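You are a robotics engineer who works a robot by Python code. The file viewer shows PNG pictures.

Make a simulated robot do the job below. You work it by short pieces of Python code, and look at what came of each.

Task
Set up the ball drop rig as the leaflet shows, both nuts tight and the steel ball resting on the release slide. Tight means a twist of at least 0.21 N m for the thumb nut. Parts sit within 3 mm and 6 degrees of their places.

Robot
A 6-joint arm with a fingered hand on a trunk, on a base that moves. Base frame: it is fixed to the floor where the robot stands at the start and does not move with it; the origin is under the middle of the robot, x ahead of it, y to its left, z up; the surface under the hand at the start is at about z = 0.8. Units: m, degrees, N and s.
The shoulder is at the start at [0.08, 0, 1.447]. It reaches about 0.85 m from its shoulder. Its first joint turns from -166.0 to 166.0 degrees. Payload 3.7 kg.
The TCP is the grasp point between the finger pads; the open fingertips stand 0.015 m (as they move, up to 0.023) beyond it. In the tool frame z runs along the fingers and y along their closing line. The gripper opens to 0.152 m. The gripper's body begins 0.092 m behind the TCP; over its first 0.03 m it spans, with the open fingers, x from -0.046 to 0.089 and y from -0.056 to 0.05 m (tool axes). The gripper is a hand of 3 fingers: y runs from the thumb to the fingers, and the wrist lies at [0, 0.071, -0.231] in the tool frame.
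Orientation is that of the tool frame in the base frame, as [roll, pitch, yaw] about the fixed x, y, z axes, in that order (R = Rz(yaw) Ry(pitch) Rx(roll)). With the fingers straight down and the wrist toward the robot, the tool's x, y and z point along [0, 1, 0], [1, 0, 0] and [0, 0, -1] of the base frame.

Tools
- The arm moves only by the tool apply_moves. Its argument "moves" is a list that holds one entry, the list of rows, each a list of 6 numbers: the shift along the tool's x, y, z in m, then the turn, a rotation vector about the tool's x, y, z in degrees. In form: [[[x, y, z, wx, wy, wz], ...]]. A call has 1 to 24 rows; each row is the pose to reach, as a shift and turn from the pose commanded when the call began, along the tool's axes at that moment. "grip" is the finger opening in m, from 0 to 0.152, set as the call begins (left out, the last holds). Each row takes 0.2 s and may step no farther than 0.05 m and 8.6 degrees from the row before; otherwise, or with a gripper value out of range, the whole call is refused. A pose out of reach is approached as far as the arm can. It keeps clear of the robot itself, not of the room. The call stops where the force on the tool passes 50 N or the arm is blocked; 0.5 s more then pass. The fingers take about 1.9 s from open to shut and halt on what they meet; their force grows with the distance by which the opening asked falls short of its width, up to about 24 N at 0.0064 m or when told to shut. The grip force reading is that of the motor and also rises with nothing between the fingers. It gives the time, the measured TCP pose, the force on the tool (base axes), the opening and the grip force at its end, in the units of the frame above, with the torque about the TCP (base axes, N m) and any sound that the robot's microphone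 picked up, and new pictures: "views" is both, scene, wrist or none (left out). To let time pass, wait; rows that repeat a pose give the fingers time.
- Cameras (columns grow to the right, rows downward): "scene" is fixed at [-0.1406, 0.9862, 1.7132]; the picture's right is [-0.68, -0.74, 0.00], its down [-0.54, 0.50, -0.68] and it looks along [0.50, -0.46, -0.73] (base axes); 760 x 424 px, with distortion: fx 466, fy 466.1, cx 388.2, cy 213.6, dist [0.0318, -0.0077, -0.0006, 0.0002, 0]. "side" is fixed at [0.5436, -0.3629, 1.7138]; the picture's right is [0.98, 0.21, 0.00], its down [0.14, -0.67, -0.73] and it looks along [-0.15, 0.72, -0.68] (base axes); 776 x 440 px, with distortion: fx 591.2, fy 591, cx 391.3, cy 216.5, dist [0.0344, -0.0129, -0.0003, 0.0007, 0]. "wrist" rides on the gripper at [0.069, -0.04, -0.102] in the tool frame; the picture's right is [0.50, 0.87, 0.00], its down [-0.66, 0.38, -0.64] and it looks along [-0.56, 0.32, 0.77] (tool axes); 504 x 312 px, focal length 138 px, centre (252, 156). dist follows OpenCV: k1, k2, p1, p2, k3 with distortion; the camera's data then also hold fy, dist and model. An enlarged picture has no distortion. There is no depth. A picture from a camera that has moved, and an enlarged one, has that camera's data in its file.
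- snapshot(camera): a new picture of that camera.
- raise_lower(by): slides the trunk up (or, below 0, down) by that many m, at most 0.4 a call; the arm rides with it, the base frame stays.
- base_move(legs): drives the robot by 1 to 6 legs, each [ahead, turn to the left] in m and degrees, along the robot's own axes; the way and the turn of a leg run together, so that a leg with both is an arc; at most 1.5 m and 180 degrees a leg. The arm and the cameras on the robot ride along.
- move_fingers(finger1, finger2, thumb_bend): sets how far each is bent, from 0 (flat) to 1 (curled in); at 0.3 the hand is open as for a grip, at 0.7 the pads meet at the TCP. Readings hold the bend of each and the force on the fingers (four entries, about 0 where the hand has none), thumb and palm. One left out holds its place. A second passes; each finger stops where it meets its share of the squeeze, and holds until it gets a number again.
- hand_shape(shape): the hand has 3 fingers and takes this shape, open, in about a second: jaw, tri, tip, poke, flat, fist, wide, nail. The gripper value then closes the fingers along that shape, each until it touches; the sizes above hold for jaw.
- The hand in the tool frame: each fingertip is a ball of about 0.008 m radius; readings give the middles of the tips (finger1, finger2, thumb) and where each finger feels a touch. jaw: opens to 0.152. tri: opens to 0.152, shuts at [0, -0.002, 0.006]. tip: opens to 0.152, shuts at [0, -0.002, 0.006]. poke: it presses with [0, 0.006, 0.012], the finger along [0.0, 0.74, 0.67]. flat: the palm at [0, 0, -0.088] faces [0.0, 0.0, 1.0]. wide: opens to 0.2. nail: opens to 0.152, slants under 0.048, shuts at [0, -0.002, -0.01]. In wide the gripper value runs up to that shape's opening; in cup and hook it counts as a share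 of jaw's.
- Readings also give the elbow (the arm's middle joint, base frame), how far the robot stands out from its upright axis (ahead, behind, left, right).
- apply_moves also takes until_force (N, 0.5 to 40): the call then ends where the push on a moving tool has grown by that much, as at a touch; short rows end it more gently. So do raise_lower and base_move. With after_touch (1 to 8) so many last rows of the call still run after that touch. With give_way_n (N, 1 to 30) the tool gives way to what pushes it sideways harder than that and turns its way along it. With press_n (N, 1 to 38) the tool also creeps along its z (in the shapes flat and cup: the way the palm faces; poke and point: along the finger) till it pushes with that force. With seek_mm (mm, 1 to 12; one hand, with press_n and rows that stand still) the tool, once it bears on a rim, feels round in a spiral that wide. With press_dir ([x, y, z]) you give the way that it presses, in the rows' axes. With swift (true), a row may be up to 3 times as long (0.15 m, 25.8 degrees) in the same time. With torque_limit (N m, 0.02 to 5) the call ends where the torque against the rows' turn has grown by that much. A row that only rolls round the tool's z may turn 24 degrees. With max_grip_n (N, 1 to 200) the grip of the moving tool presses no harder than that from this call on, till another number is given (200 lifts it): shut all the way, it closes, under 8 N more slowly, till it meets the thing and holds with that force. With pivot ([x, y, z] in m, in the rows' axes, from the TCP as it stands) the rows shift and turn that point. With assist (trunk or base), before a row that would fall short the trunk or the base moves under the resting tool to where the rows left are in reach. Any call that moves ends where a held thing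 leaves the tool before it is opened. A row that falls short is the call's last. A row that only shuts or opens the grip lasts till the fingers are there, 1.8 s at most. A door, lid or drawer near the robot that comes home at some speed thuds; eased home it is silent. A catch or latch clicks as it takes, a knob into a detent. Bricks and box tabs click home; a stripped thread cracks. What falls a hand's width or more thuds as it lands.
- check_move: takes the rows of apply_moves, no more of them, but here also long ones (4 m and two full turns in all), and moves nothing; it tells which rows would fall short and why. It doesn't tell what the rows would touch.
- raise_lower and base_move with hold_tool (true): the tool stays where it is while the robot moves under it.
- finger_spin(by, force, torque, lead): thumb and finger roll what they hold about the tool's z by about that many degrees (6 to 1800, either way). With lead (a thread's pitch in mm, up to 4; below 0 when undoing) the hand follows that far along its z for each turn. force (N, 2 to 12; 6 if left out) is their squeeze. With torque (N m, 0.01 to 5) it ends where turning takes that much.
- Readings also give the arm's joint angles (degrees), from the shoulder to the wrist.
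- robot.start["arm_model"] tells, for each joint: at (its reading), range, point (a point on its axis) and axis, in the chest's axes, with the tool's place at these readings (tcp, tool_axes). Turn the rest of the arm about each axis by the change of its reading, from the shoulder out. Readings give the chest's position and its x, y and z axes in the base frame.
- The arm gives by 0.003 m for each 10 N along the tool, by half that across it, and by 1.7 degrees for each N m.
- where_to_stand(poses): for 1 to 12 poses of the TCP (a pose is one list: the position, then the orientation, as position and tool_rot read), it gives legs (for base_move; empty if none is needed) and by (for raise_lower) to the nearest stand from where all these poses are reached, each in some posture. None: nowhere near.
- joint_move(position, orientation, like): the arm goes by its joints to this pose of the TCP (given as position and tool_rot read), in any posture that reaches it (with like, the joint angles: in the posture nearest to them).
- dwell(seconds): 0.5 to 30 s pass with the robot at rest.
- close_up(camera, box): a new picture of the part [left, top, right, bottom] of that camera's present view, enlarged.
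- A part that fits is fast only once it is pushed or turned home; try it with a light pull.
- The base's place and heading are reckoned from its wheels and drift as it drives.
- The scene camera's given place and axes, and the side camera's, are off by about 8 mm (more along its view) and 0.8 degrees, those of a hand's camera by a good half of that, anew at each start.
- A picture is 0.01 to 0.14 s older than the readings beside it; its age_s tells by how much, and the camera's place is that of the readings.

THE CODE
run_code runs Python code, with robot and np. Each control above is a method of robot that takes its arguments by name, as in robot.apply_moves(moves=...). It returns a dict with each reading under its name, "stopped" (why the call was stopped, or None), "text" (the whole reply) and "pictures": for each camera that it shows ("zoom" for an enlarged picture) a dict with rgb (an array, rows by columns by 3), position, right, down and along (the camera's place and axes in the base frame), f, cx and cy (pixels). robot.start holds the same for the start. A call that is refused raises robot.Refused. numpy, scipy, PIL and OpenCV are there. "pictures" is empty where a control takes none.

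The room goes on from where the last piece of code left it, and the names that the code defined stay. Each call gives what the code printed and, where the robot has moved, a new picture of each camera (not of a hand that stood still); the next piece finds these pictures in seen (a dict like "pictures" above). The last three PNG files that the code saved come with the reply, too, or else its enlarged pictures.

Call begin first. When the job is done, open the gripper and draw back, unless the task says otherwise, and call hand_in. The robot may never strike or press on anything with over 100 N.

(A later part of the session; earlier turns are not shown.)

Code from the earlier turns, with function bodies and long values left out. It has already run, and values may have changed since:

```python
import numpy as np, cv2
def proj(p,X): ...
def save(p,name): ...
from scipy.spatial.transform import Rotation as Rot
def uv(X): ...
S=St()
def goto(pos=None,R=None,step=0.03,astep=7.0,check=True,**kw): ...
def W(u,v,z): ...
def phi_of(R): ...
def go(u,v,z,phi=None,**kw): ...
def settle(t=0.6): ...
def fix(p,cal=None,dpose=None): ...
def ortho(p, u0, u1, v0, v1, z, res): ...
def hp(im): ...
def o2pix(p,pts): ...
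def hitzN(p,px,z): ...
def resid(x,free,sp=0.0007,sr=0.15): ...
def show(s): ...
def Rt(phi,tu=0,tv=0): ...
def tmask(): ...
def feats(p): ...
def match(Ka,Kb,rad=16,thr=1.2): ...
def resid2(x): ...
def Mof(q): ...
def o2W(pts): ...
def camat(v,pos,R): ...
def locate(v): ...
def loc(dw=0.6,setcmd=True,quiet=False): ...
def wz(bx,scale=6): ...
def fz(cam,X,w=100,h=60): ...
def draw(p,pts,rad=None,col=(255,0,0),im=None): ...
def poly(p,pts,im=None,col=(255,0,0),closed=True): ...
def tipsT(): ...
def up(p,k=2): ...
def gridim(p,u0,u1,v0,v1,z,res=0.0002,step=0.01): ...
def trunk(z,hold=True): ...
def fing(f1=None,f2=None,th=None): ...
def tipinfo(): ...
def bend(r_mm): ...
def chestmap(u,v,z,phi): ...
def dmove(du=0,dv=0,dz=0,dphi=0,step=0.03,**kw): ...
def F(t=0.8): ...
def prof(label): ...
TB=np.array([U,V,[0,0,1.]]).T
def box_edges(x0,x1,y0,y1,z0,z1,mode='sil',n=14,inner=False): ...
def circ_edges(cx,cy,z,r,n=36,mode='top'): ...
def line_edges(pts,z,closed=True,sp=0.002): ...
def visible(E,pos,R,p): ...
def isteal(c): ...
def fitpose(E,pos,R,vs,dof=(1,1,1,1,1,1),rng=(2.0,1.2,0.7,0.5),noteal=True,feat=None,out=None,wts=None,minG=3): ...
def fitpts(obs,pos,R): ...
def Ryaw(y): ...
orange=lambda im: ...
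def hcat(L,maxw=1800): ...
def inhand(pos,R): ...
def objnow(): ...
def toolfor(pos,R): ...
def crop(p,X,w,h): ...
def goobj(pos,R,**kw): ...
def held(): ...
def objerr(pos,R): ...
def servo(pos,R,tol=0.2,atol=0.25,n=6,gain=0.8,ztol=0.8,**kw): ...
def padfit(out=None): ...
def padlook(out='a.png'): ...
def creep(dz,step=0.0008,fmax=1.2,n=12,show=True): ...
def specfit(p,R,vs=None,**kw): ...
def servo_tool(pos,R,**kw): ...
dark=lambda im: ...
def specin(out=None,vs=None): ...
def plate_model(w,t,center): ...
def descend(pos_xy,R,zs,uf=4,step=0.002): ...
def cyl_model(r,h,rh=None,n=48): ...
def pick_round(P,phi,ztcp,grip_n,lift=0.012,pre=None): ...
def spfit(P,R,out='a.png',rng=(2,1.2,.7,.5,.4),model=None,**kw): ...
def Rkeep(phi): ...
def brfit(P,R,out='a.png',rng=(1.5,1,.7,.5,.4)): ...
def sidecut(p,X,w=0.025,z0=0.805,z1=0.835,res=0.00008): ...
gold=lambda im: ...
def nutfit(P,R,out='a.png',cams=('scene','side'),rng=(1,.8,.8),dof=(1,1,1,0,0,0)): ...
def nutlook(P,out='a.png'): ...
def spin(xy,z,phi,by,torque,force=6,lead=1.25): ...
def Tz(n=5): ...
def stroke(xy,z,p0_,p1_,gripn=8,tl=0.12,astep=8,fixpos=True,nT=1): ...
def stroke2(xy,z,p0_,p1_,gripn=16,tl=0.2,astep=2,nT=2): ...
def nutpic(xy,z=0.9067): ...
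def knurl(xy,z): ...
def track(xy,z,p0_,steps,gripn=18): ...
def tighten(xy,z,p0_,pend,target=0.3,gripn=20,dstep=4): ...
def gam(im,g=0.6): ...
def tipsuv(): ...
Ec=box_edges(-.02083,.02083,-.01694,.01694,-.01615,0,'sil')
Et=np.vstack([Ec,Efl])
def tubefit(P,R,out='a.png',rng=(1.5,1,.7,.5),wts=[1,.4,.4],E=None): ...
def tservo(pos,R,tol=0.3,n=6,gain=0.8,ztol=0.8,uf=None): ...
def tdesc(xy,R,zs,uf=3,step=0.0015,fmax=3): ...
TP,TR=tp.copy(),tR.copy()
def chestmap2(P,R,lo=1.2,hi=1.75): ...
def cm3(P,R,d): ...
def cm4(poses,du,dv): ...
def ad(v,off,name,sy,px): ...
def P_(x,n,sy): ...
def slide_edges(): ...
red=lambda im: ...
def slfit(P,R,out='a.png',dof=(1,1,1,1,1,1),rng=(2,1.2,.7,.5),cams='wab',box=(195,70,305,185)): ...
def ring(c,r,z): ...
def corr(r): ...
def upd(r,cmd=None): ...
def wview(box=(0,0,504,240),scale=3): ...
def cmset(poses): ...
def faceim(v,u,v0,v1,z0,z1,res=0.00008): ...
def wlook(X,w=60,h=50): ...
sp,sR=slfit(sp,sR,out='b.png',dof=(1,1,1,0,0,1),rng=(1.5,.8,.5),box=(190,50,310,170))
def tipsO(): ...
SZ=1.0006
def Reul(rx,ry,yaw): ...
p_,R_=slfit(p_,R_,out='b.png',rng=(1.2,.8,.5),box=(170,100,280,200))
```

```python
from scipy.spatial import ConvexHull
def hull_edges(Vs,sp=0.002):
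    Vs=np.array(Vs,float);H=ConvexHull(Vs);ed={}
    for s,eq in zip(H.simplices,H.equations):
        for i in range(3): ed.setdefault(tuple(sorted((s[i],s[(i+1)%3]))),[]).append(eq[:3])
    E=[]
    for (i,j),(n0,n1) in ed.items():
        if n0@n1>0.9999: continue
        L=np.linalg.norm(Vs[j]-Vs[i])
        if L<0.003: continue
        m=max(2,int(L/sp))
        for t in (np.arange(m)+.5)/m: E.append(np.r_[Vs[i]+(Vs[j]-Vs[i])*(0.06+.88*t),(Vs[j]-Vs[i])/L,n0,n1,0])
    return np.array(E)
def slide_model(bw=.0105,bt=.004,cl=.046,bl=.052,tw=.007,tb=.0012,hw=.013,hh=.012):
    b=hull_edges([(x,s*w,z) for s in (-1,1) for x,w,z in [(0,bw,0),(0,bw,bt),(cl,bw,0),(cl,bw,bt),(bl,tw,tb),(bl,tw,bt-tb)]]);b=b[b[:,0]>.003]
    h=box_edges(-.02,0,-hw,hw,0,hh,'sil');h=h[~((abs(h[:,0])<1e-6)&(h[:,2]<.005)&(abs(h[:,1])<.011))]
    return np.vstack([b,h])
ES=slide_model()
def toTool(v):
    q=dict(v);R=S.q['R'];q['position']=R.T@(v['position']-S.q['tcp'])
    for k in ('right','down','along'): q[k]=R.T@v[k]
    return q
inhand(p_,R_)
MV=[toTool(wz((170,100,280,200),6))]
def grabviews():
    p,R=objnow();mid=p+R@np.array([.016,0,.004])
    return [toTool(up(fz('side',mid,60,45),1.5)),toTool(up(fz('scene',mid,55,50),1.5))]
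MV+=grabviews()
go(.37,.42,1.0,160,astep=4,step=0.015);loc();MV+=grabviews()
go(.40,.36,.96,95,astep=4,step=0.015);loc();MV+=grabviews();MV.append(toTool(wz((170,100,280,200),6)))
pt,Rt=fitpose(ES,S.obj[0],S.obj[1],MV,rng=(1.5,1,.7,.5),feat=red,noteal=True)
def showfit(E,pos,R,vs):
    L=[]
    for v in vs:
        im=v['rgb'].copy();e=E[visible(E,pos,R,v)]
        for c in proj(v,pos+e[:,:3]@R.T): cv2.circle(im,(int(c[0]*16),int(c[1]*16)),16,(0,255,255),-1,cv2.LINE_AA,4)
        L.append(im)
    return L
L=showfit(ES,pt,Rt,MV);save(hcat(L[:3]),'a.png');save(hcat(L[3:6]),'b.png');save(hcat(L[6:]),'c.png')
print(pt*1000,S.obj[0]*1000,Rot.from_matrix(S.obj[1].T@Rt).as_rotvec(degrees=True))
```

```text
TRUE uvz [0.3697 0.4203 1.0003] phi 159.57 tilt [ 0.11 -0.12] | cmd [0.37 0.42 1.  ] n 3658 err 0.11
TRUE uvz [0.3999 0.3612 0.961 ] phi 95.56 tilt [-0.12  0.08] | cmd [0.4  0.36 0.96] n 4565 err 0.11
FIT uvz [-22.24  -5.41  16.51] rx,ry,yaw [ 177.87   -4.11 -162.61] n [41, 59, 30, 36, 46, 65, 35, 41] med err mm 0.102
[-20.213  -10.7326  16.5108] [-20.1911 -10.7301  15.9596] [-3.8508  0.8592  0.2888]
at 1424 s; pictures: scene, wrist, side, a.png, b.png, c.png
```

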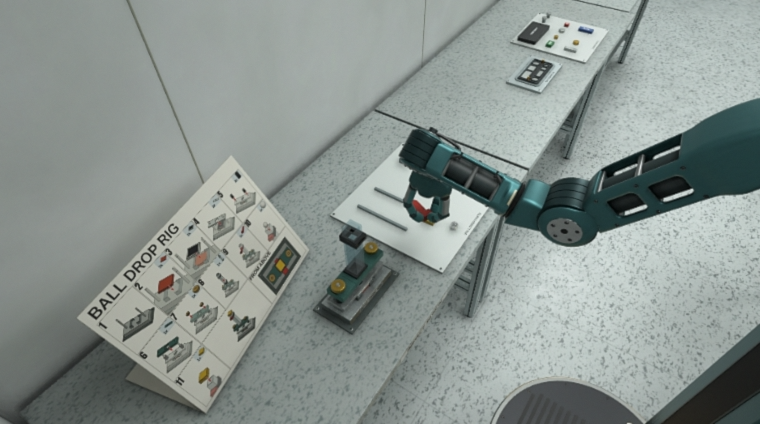

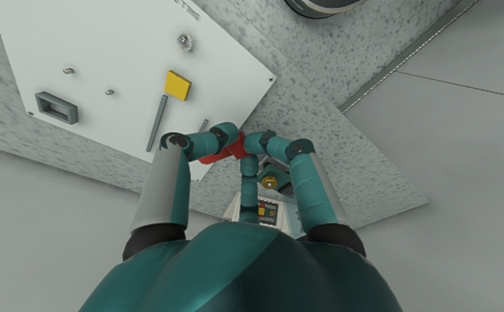

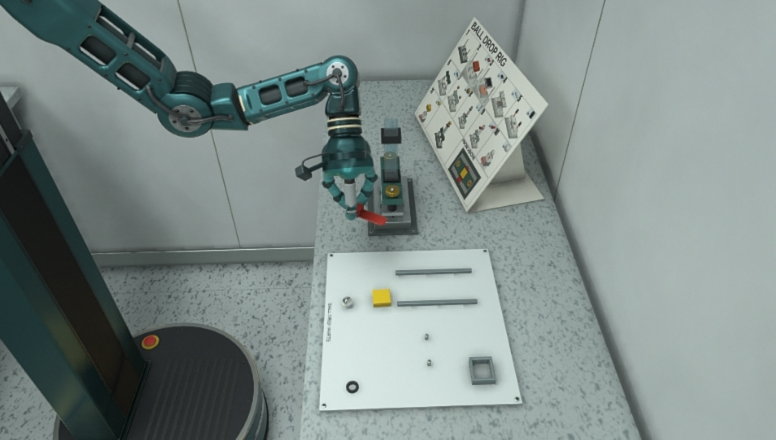

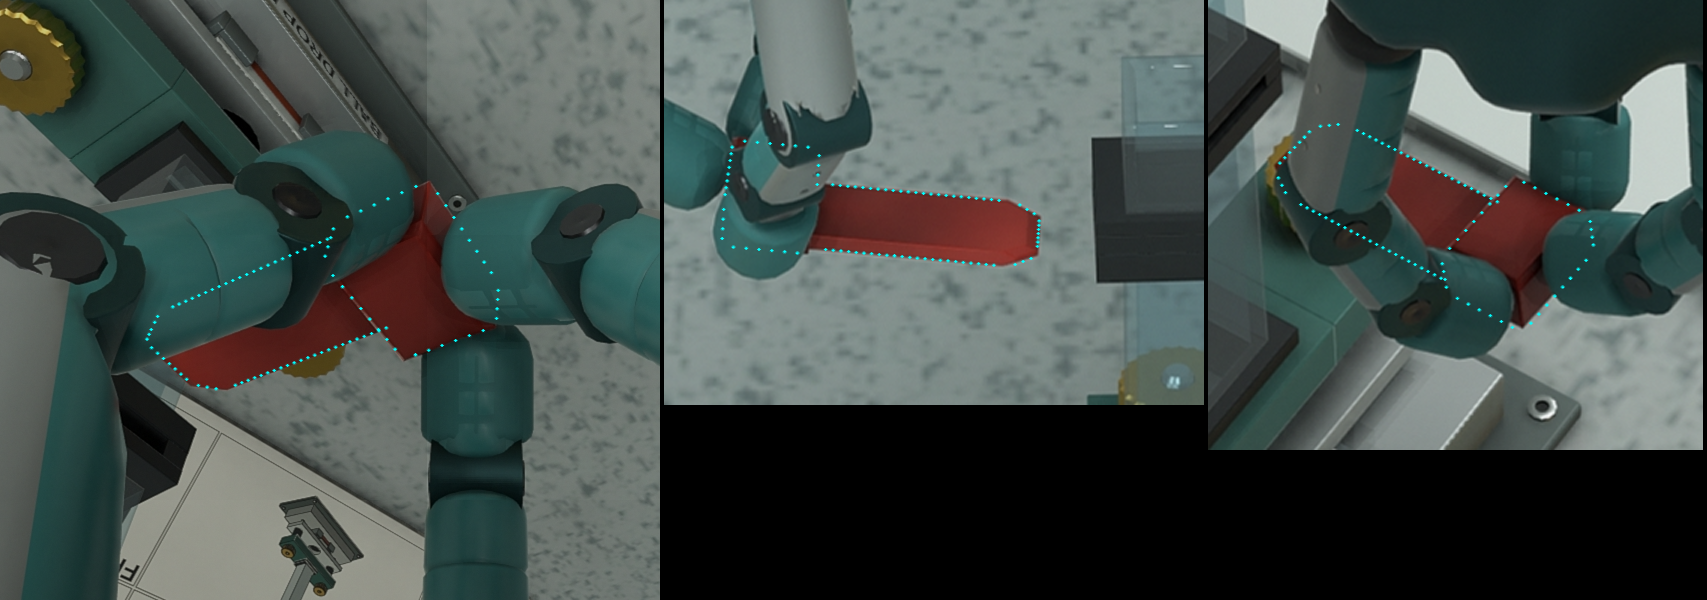

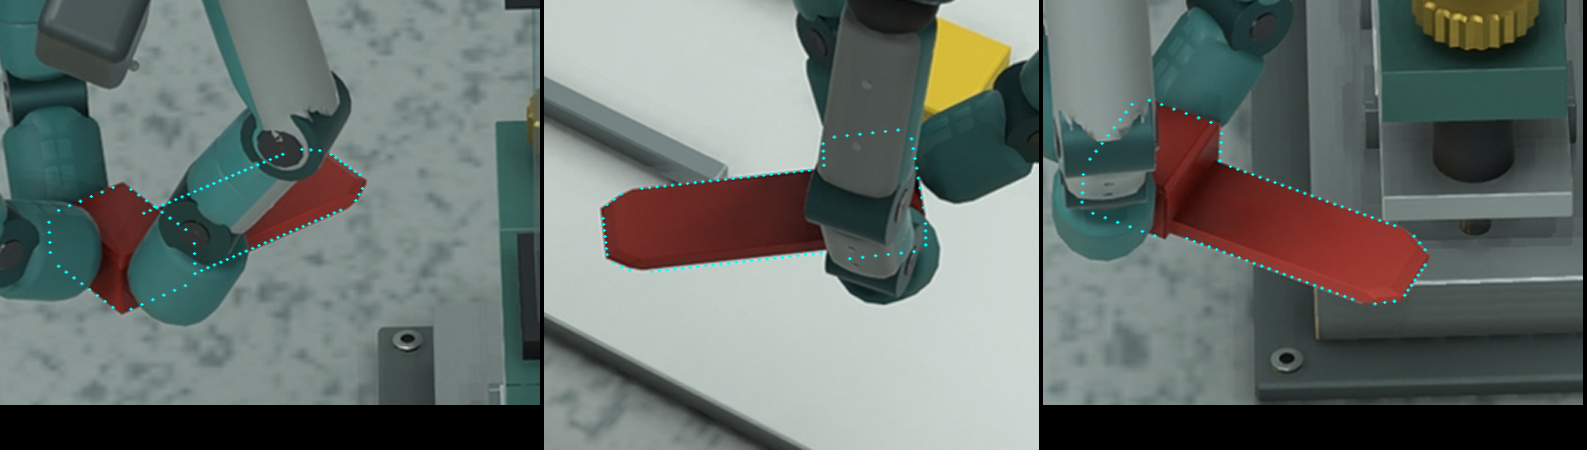

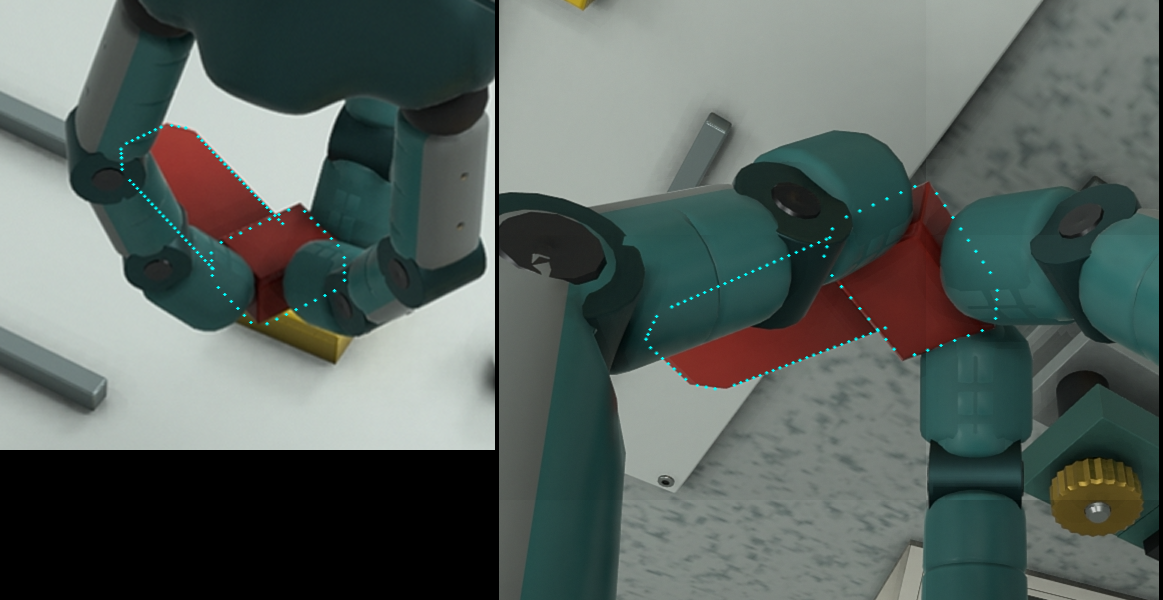

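```python
TIP=np.array([.052,0,.002])
S.obj=(pt+Rt@TIP,Rt);SOBJ=S.obj
SY,SZ=.5294,1.0024
ps=[toolfor(W(u,SY,SZ),Ryaw(0)) for u in (.445,.48,.518)];print(cmset(ps),[uv(p[0]).round(4) for p in ps],phi_of(ps[0][1]),np.degrees(uv(ps[0][1][:,2])))
go(.37,.42,1.0,120,astep=4,step=0.015)
goobj(W(.447,SY,SZ),Ryaw(0),step=0.015,astep=3)
servo(W(.455,SY,SZ),Ryaw(0),tol=0.8,atol=0.35,n=4)
tservo(W(.459,SY,SZ),Ryaw(0),tol=0.4,ztol=0.4,n=5)
def slview(out='a.png'):
    p,R=objnow();P0=p-R@TIP
    vs=[wlook(W(.46,SY,SZ),70,60),up(fz('side',W(.465,SY,SZ),60,35),2),up(fz('scene',W(.46,SY,SZ),50,40),2)]
    vs[0]=up(vs[0],1.3)
    L=showfit(ES,P0,R,vs)
    sl=[W(.46515,y,z) for y,z in ((.5184,1.0),(.5404,1.0),(.5404,1.0048),(.5184,1.0048))]
    save(hcat([gam(poly(v,sl,im,(255,255,0)),.75) for v,im in zip(vs,L)]),out)
slview()
```

```text
(1.37, 1.48) [array([0.369 , 0.5274, 1.0152]), array([0.404 , 0.5274, 1.0152]), array([0.442 , 0.5274, 1.0152])] 121.59748959443962 [  4.1029   2.1282 -57.1091]
   err mm [-7.92 -2.07 -2.04] deg [-0.12  0.16 -0.45] F [0.1 0.  0.2]
   err mm [ 0.18 -0.14  0.12] deg [-0.12  0.18  0.04] F [ 0.1 -0.3 -0.4]
   err [-3.93 -0.11  0.08] deg [-0.12  0.18  0.05] F [-0.  -0.5 -0.1]
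   err [0.2  0.73 0.74] deg [-0.13  0.17  0.05] F [-0.1 -0.  -0.4]
   err [ 0.14  0.11 -0.19] deg [-0.13  0.18  0.05] F [-0.1  0.1 -0.4]
at 1433 s; pictures: scene, wrist, side, a.png
```

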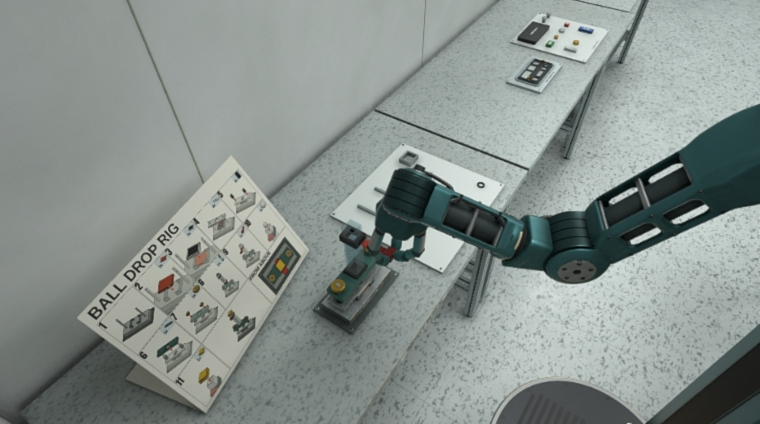

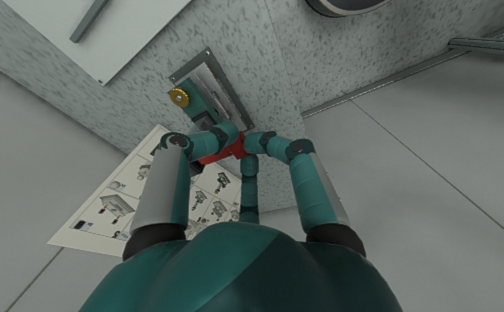

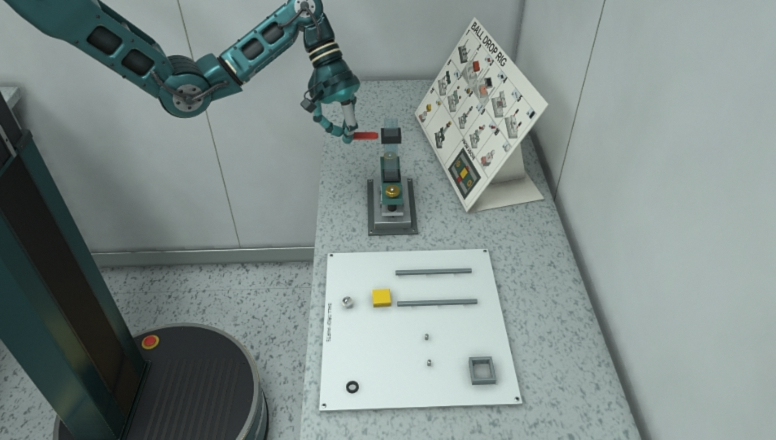

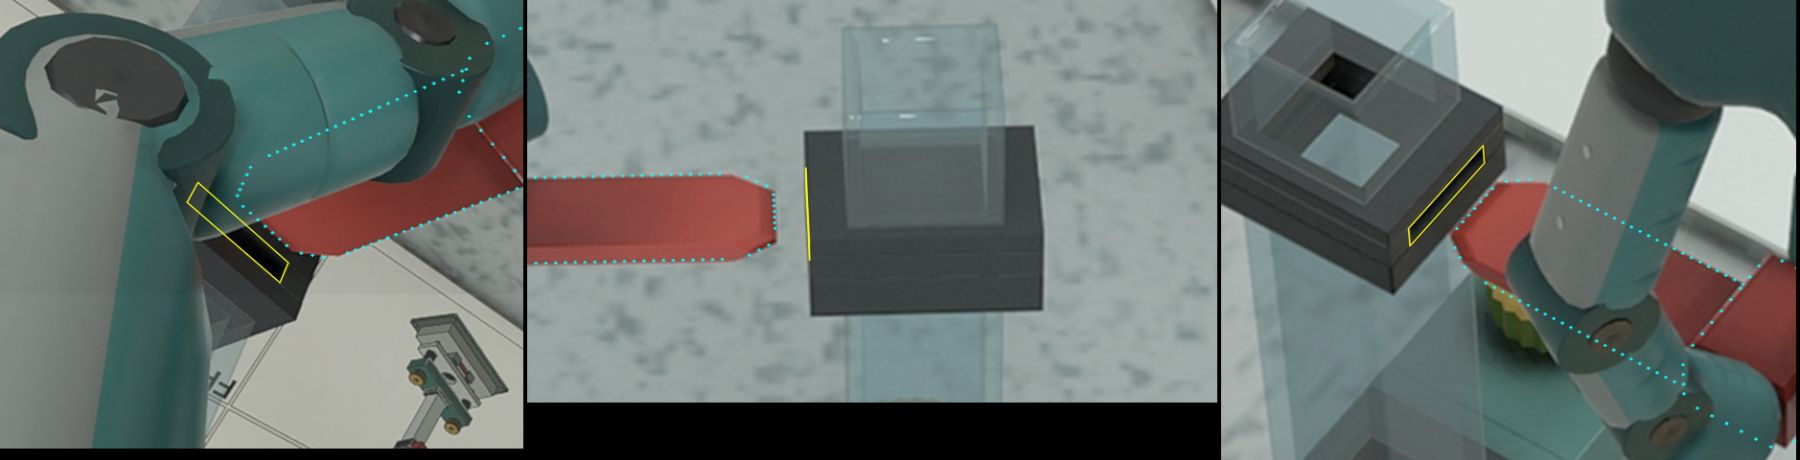

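```python
def collar_u():
    v=fz('side',W(.486,SY,1.0),45,35)
    import io,contextlib
    with contextlib.redirect_stdout(io.StringIO()):
        E=Ec[(Ec[:,0]>.0207)]
        p,R=fitpose(E,TP,TR,[v],dof=(1,0,0,0,0,0),rng=(5,2,.7),noteal=False)
    return (uv(p)[0]-uv(TP)[0])*1000
def feed(us,uf=2.5,fmax=2.0,dz=0,dy=0):
    for u in us:
        p,_=objnow();e=uv(W(u,SY+dy,SZ+dz)-p)
        r=dmove(e[0],e[1]*0.7,e[2]*0.7,step=0.0015,until_force=uf);st=r['stopped']
        loc(0.5,quiet=True);e,a=objerr(W(u,SY,SZ),Ryaw(0));f=uv(np.array(S.last['mean force']));cu=collar_u()
        print(u,'err',e.round(2),a.round(2),'F',f.round(1),S.last['finger forces'],'collar du %.2f'%cu,st)
        if st or np.linalg.norm(f)>fmax or cu>2.5: return False
    return True
print(collar_u())
feed([.463,.466,.469,.472,.475])
slview()
```

```text
0.12044249400361418
0.463 err [-0.69 -0.62  0.23] [-0.13  0.18  0.05] F [ 0.  -0.2 -0.5] [0.5, 6.7, 0.1, 0.0, 6.7, 0.1] collar du 0.12 None
0.466 err [-0.11 -0.02 -0.23] [-0.12  0.18  0.05] F [ 0.8  0.2 -0.2] [0.6, 6.6, 0.0, 0.0, 6.8, 0.1] collar du 0.12 None
0.469 err [-0.15  0.3  -0.29] [-0.13  0.18  0.05] F [-0.2 -0.3 -0.5] [0.4, 6.6, 0.0, 0.1, 6.7, 0.0] collar du 0.12 None
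0.472 err [0.68 0.52 0.39] [-0.12  0.17  0.05] F [ 0.  -0.3  0.1] [0.6, 6.6, 0.0, 0.0, 6.7, 0.0] collar du 0.09 None
0.475 err [-0.1   0.25 -0.06] [-0.12  0.17  0.05] F [ 0.1  0.3 -0.5] [0.4, 6.7, 0.0, 0.0, 6.8, 0.1] collar du 0.09 None
at 1440 s; pictures: scene, wrist, side, a.png
```

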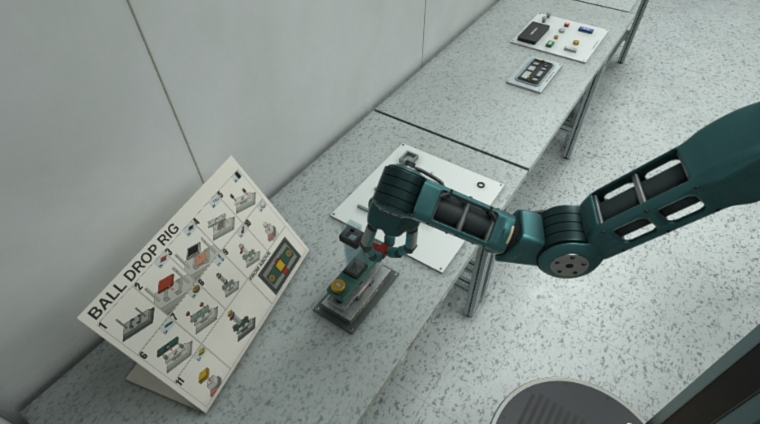

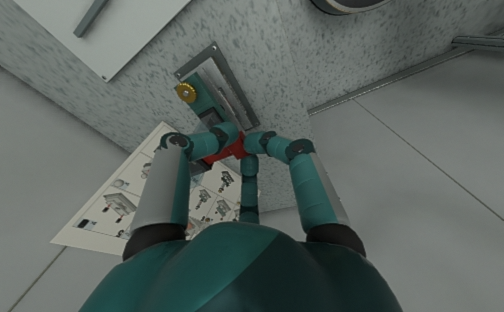

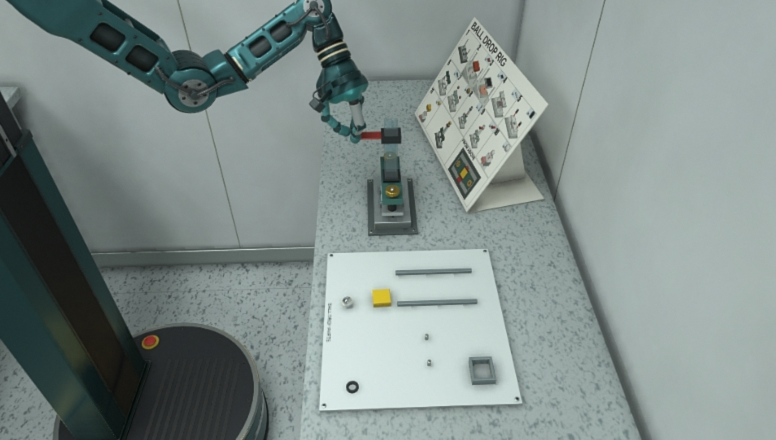

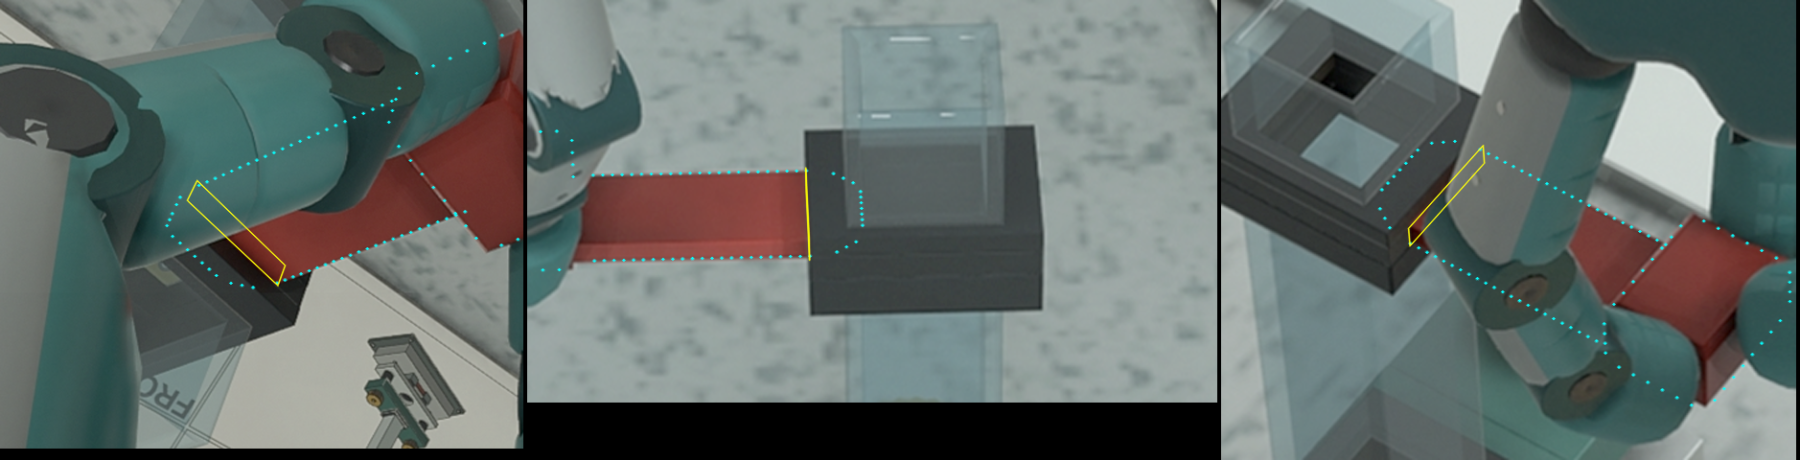

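```python
feed([.479,.483,.487,.491,.495,.498,.501,.504,.507])
slview()
```

```text
0.479 err [ 0.21 -0.13 -0.02] [-0.12  0.17  0.05] F [ 0.  -0.3 -0.3] [0.5, 6.6, 0.1, 0.0, 6.7, 0.0] collar du 0.09 None
0.483 err [ 0.56 -0.14  0.62] [-0.12  0.18  0.05] F [0.3 0.1 0.2] [0.6, 6.6, 0.0, 0.0, 6.7, 0.0] collar du 0.10 None
0.487 err [-0.47 -0.47 -0.73] [-0.12  0.15  0.06] F [-0.1  0.3 -0.1] [0.5, 6.7, 0.0, 0.1, 6.7, 0.0] collar du 0.12 None
0.491 err [0.55 0.37 0.1 ] [-0.12  0.17  0.05] F [-0.  -0.3 -0.2] [0.6, 6.5, 0.0, 0.1, 6.7, 0.1] collar du 0.14 None
0.495 err [-0.75 -0.13 -0.53] [-0.13  0.17  0.04] F [-0.  -0.1  0. ] [0.5, 6.7, 0.1, 0.0, 6.8, 0.1] collar du 0.14 None
0.498 err [-0.03  0.61  0.59] [-0.13  0.17  0.04] F [-0.1  0.2 -0.2] [0.6, 6.7, 0.0, 0.0, 6.8, 0.0] collar du 0.06 None
0.501 err [-0.65 -0.53  0.01] [-0.12  0.17  0.05] F [-0.2  0.1 -0.1] [0.6, 6.7, 0.0, 0.0, 6.8, 0.0] collar du 0.05 None
0.504 err [ 0.48 -0.15 -0.41] [-0.13  0.17  0.04] F [-0.3 -0.1  0.1] [0.5, 6.8, 0.0, 0.1, 6.8, 0.1] collar du 0.05 None
0.507 err [ 0.24  0.46 -0.33] [-0.13  0.17  0.04] F [-0.2 -0.1 -0.4] [0.6, 6.7, 0.1, 0.0, 6.9, 0.0] collar du 0.08 None
at 1453 s; pictures: scene, wrist, side, a.png
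```

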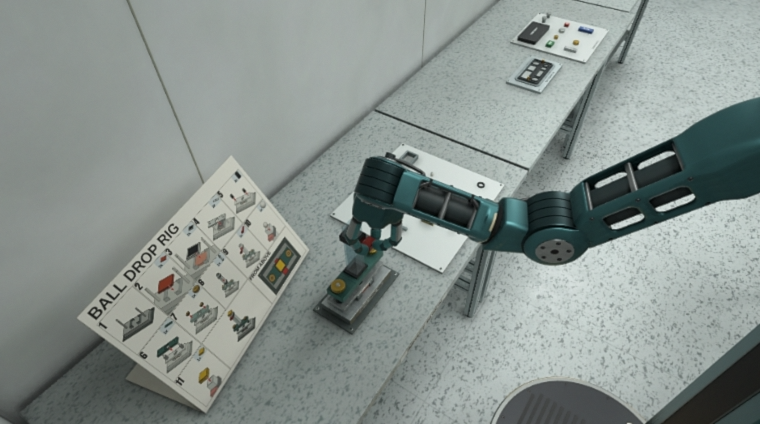

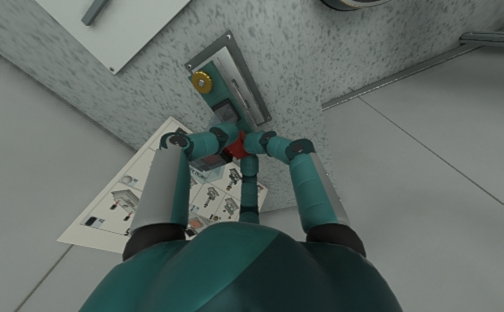

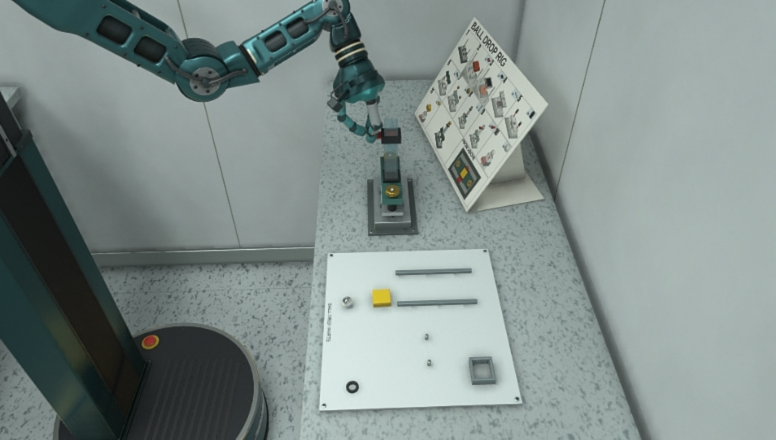

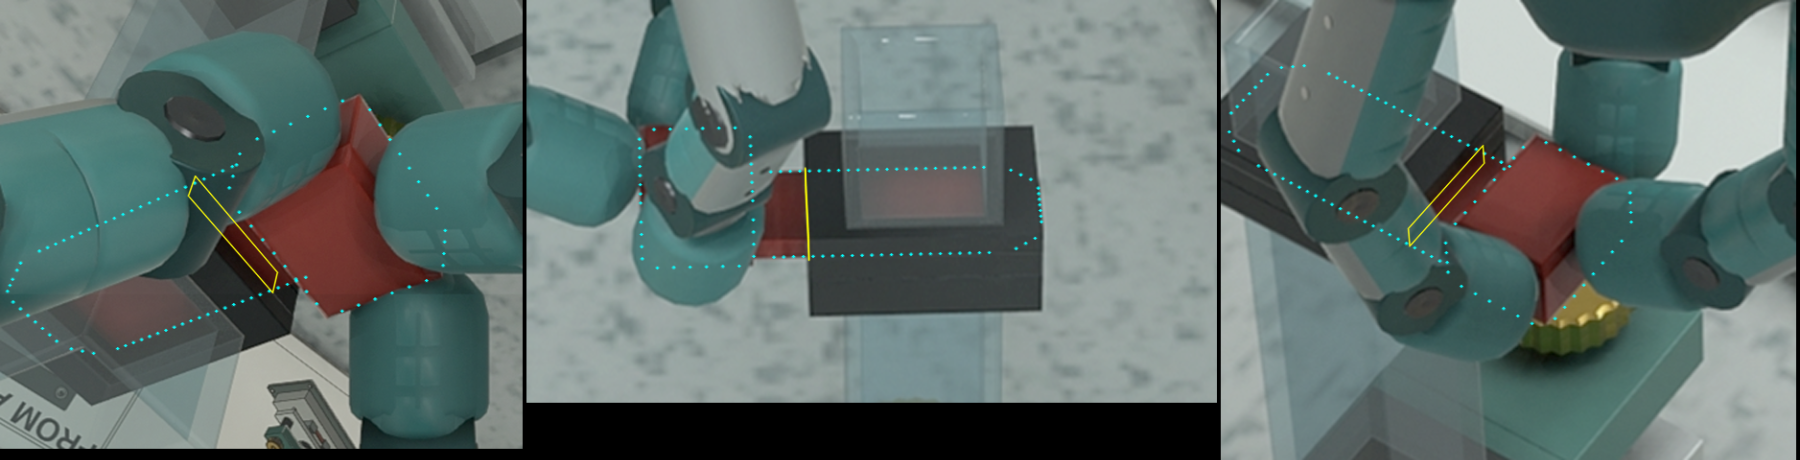

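```python
for u in [.510,.5125,.5145,.516,.517]:
    g=feed([u])
    cu=collar_u()
    if not g or cu>0.6: break
slview()
```

```text
0.51 err [ 0.76 -0.23  0.14] [-0.13  0.18  0.05] F [-0.3  0.3 -0.4] [0.5, 6.7, 0.0, 0.0, 6.7, 0.0] collar du 0.10 None
0.5125 err [-0.92  0.44  0.08] [-0.12  0.17  0.05] F [ 0.2 -0.  -0.5] [0.5, 6.7, 0.0, 0.0, 6.8, 0.1] collar du 0.09 None
0.5145 err [-0.04  0.87  0.04] [-0.14  0.17  0.05] F [ 0.2 -0.3 -0.1] [0.5, 6.7, 0.0, 0.0, 6.9, 0.1] collar du 0.12 None
0.516 err [-0.39 -0.6   0.46] [-0.13  0.18  0.05] F [ 0.2  0.1 -0.4] [0.5, 6.8, 0.0, 0.1, 6.7, 0.0] collar du 0.25 None
0.517 err [ 0.24 -0.01  0.04] [-0.12  0.16  0.05] F [-0.1 -0.1 -0.6] [0.5, 6.8, 0.0, 0.1, 6.8, 0.0] collar du 0.35 None
at 1459 s; pictures: scene, wrist, side, a.png
```

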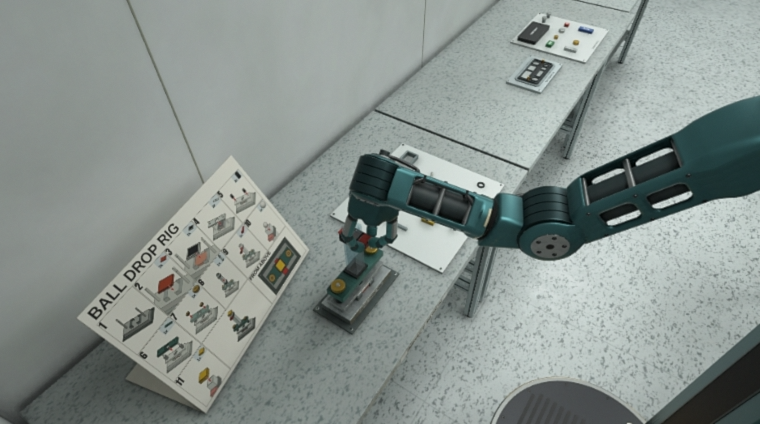

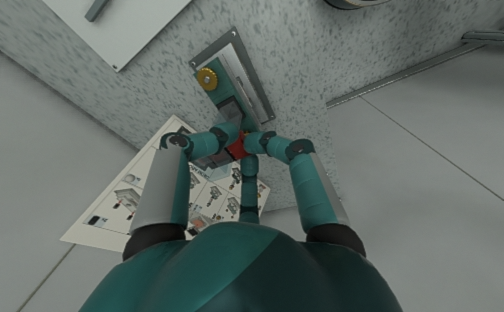

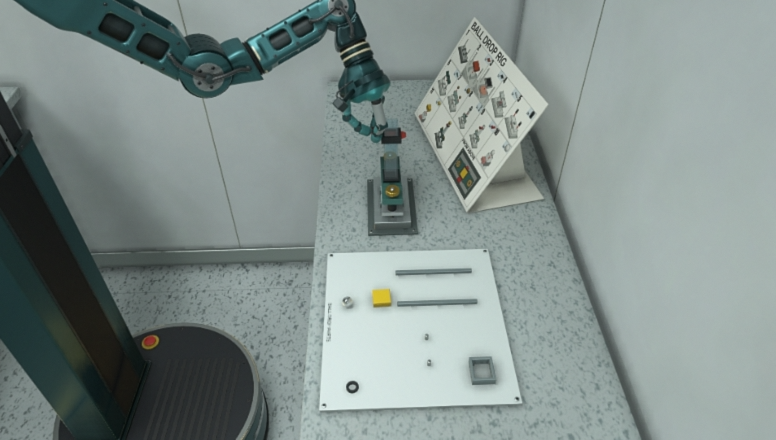

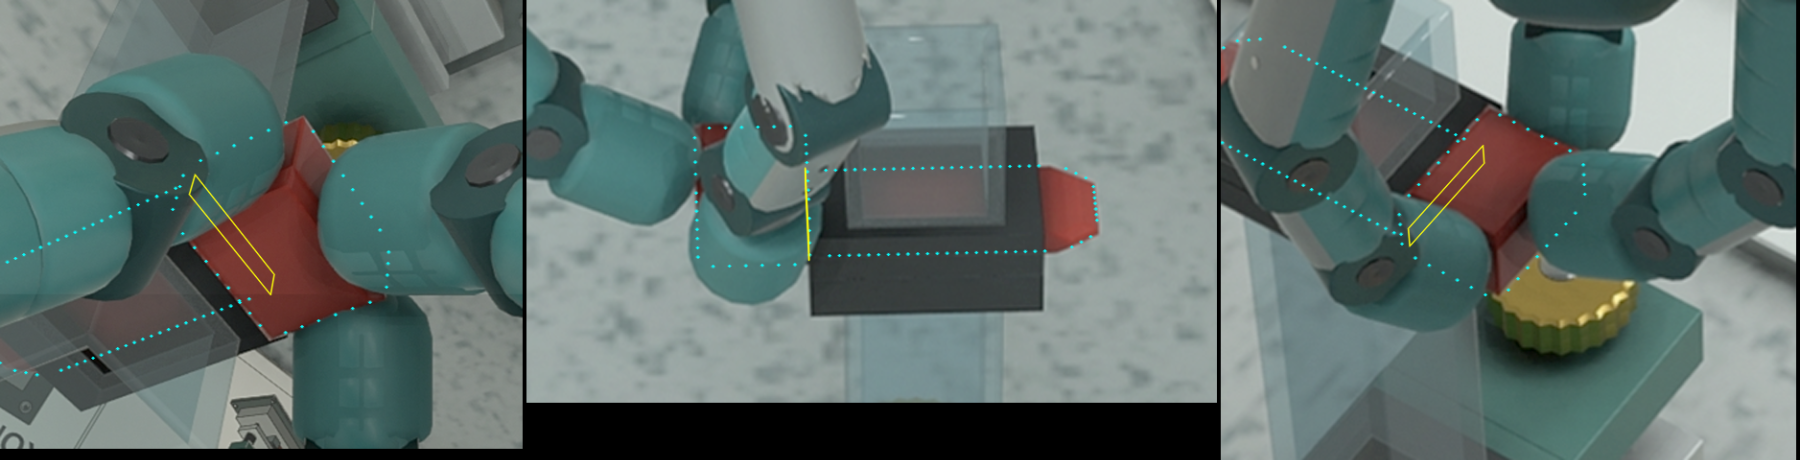

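```python
fing(f1=bend(9));fing(f2=bend(22.5),th=bend(23));fing(f2=bend(25),th=bend(25.5));fing(f1=bend(14),f2=bend(29),th=bend(29));print(F(0.5).round(1),collar_u())
dmove(du=-0.035,step=0.004);dmove(du=-0.02,dz=0.03,step=0.008)
go(.40,.47,1.06,150,step=0.015);go(.47,.50,1.075,150,step=0.015);loc()
P=TP
vs=[wlook(W(.48,.529,1.0),80,80),fz('side',P-[0,0,.04],60,85),fz('scene',P-[0,0,.04],70,85)]
tp,tR=fitpose(Et,P,TR,vs,rng=(1.2,.7,.5),wts=[1,.4,.4],noteal=False)
E2=ES[(ES[:,0]<0.0001)|(ES[:,0]>.043)]
p_,R_=fitpose(E2,W(.4652,SY,1.0002),Ryaw(0),vs,rng=(1.2,.7,.5),wts=[1,.4,.4],feat=red,out='b.png')
save(hcat([gam(v['rgb'],.8) for v in vs]),'a.png')
```

```text
tips [[8.8, 4.5, 5.2], [-19.6, 10.4, 7.1], [0.0, -22.8, 6.6]] bend [0.69, 0.62, 0.63] ff [0.0, 3.0, 0.1, 0.0, 2.9, 0.0] gf 2.9 op 0.0147 [('touch', [None, [-0.0159, 0.0058, 0.0069], [-0.0029, -0.0167, 0.0066]])]
  tips [[9.0, 5.2, 5.4], [-21.3, 12.0, 6.4], [0.0, -25.8, 6.0]] bend [0.69, 0.62, 0.62] ff [0.0, 0.2, 0.0, 0.1, 0.0, 0.0] gf 0.1 op 0.0164 []
  tips [[9.0, 5.2, 5.4], [-21.9, 13.5, 6.1], [0.0, -25.8, 6.0]] bend [0.69, 0.61, 0.61] ff [0.0, 0.0, 0.0, 0.0, 0.0, 0.0] gf 0.1 op 0.0172 []
  tips [[12.8, 6.9, 6.0], [-25.0, 13.7, 6.2], [-0.2, -28.9, 5.7]] bend [0.67, 0.59, 0.59] ff [0.1, 0.1, 0.1, 0.1, 0.0, 0.0] gf 0.1 op 0.0234 []
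[0.3 0.3 0.1] 0.07931796538007685
TRUE uvz [0.4694 0.4999 1.0746] phi 149.87 tilt [0.07 0.04] | cmd [0.47  0.5   1.075] n 4158 err 0.11
FIT uvz [ 485.86  529.31 1008.72] rx,ry,yaw [-0.16  0.07  0.48] n [85, 110, 96] med err mm 0.100
FIT uvz [ 464.76  528.77 1000.44] rx,ry,yaw [0.4  0.37 1.43] n [15, 49, 48] med err mm 0.066
at 1471 s; pictures: scene, wrist, side, b.png, a.png
```

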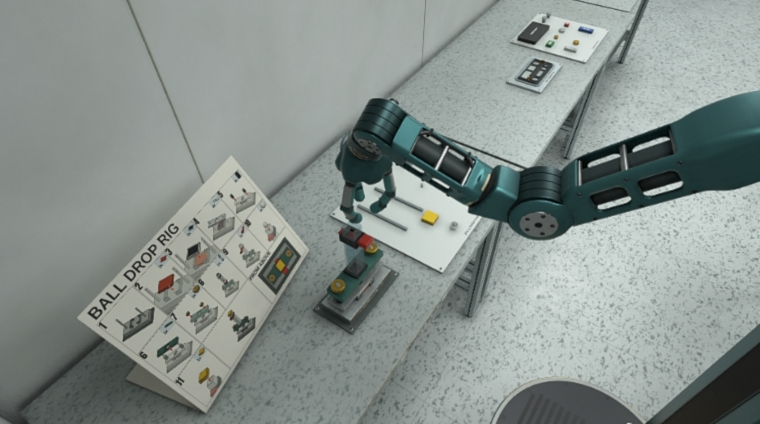

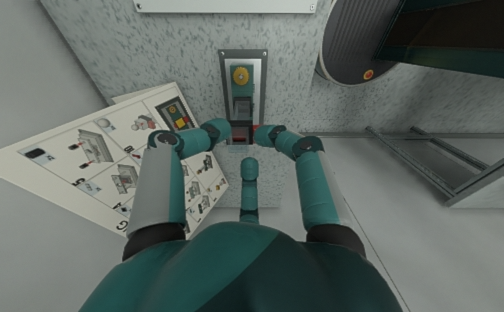

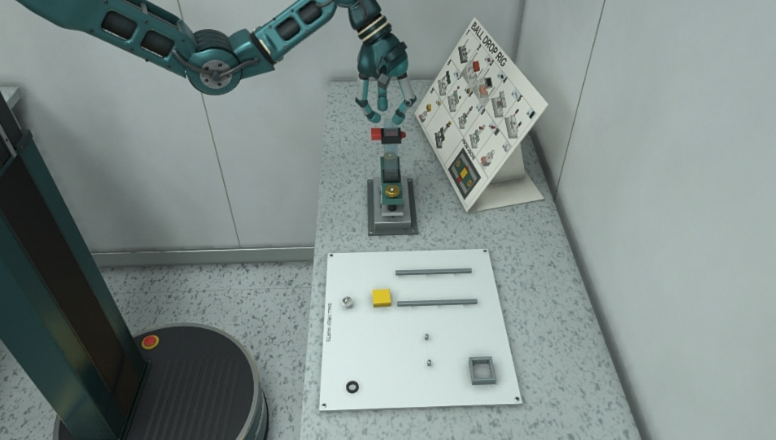

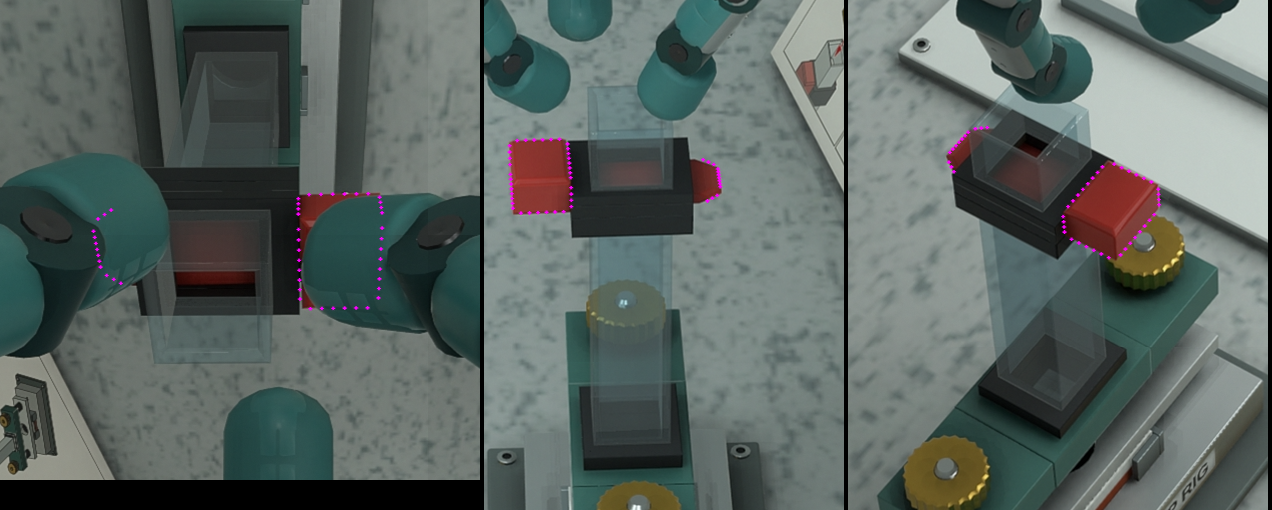

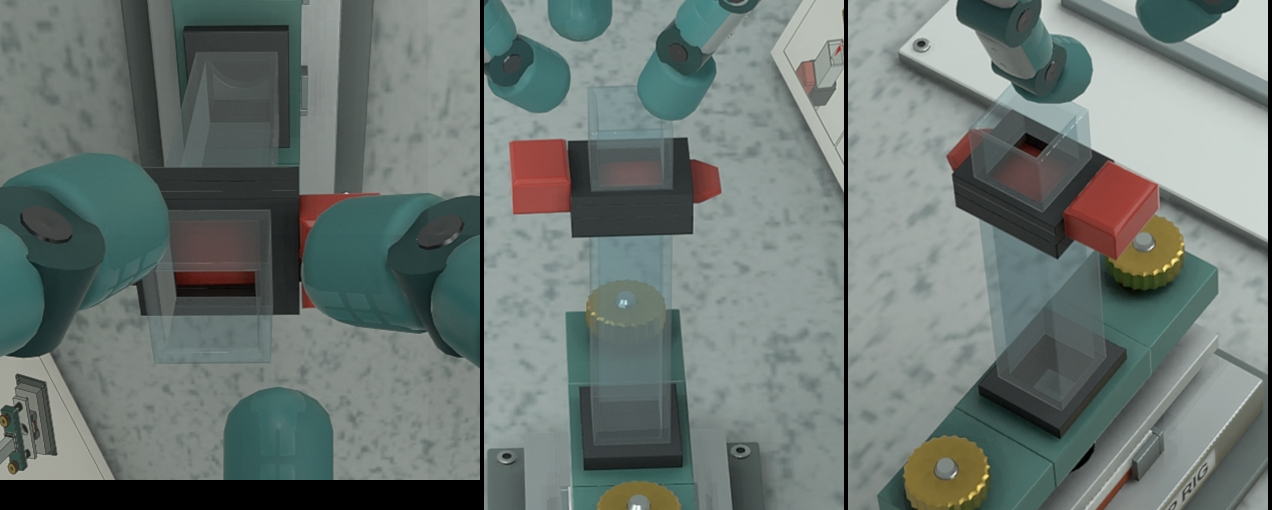

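```python
TP,TR=tp.copy(),tR.copy()
go(.42,.40,1.04,150);go(.40,.28,.93,150);trunk(1.38);S.last=robot.hand_shape(shape='tip');loc();goto(grip=0.05,max_grip_n=8)
go(.40,.245,.87,150);loc()
B1=wlook(W(.3902,.2399,.82),40,40);C1=wlook(W(.456,.2495,.82),60,60)
B2=fz('side',W(.42,.245,.82),80,40);B3=fz('scene',W(.42,.245,.82),70,45)
save(hcat([up(B1,2)['rgb'],up(C1,2)['rgb']]),'a.png');save(hcat([up(B2,2)['rgb'],up(B3,2)['rgb']]),'b.png')
```

```text
t 1476.0 uvz [0.407  0.2826 0.9318] phi 150.80 tilt [0.27 0.08] F [ 0.2 -0.4 -0.3] T [0.02, -0.04, -0.02] op 0.0234 gf 0.0 stop None
chest [-0.2315, 0.3321, 1.3829]
TRUE uvz [0.4023 0.2802 0.9295] phi 150.34 tilt [0.18 0.06] | cmd [0.4013 0.2806 0.9318] n 3732 err 0.10
TRUE uvz [0.4005 0.2459 0.8693] phi 149.85 tilt [0.06 0.05] | cmd [0.4   0.245 0.87 ] n 1923 err 0.11
at 1482 s; pictures: scene, wrist, side, a.png, b.png
```

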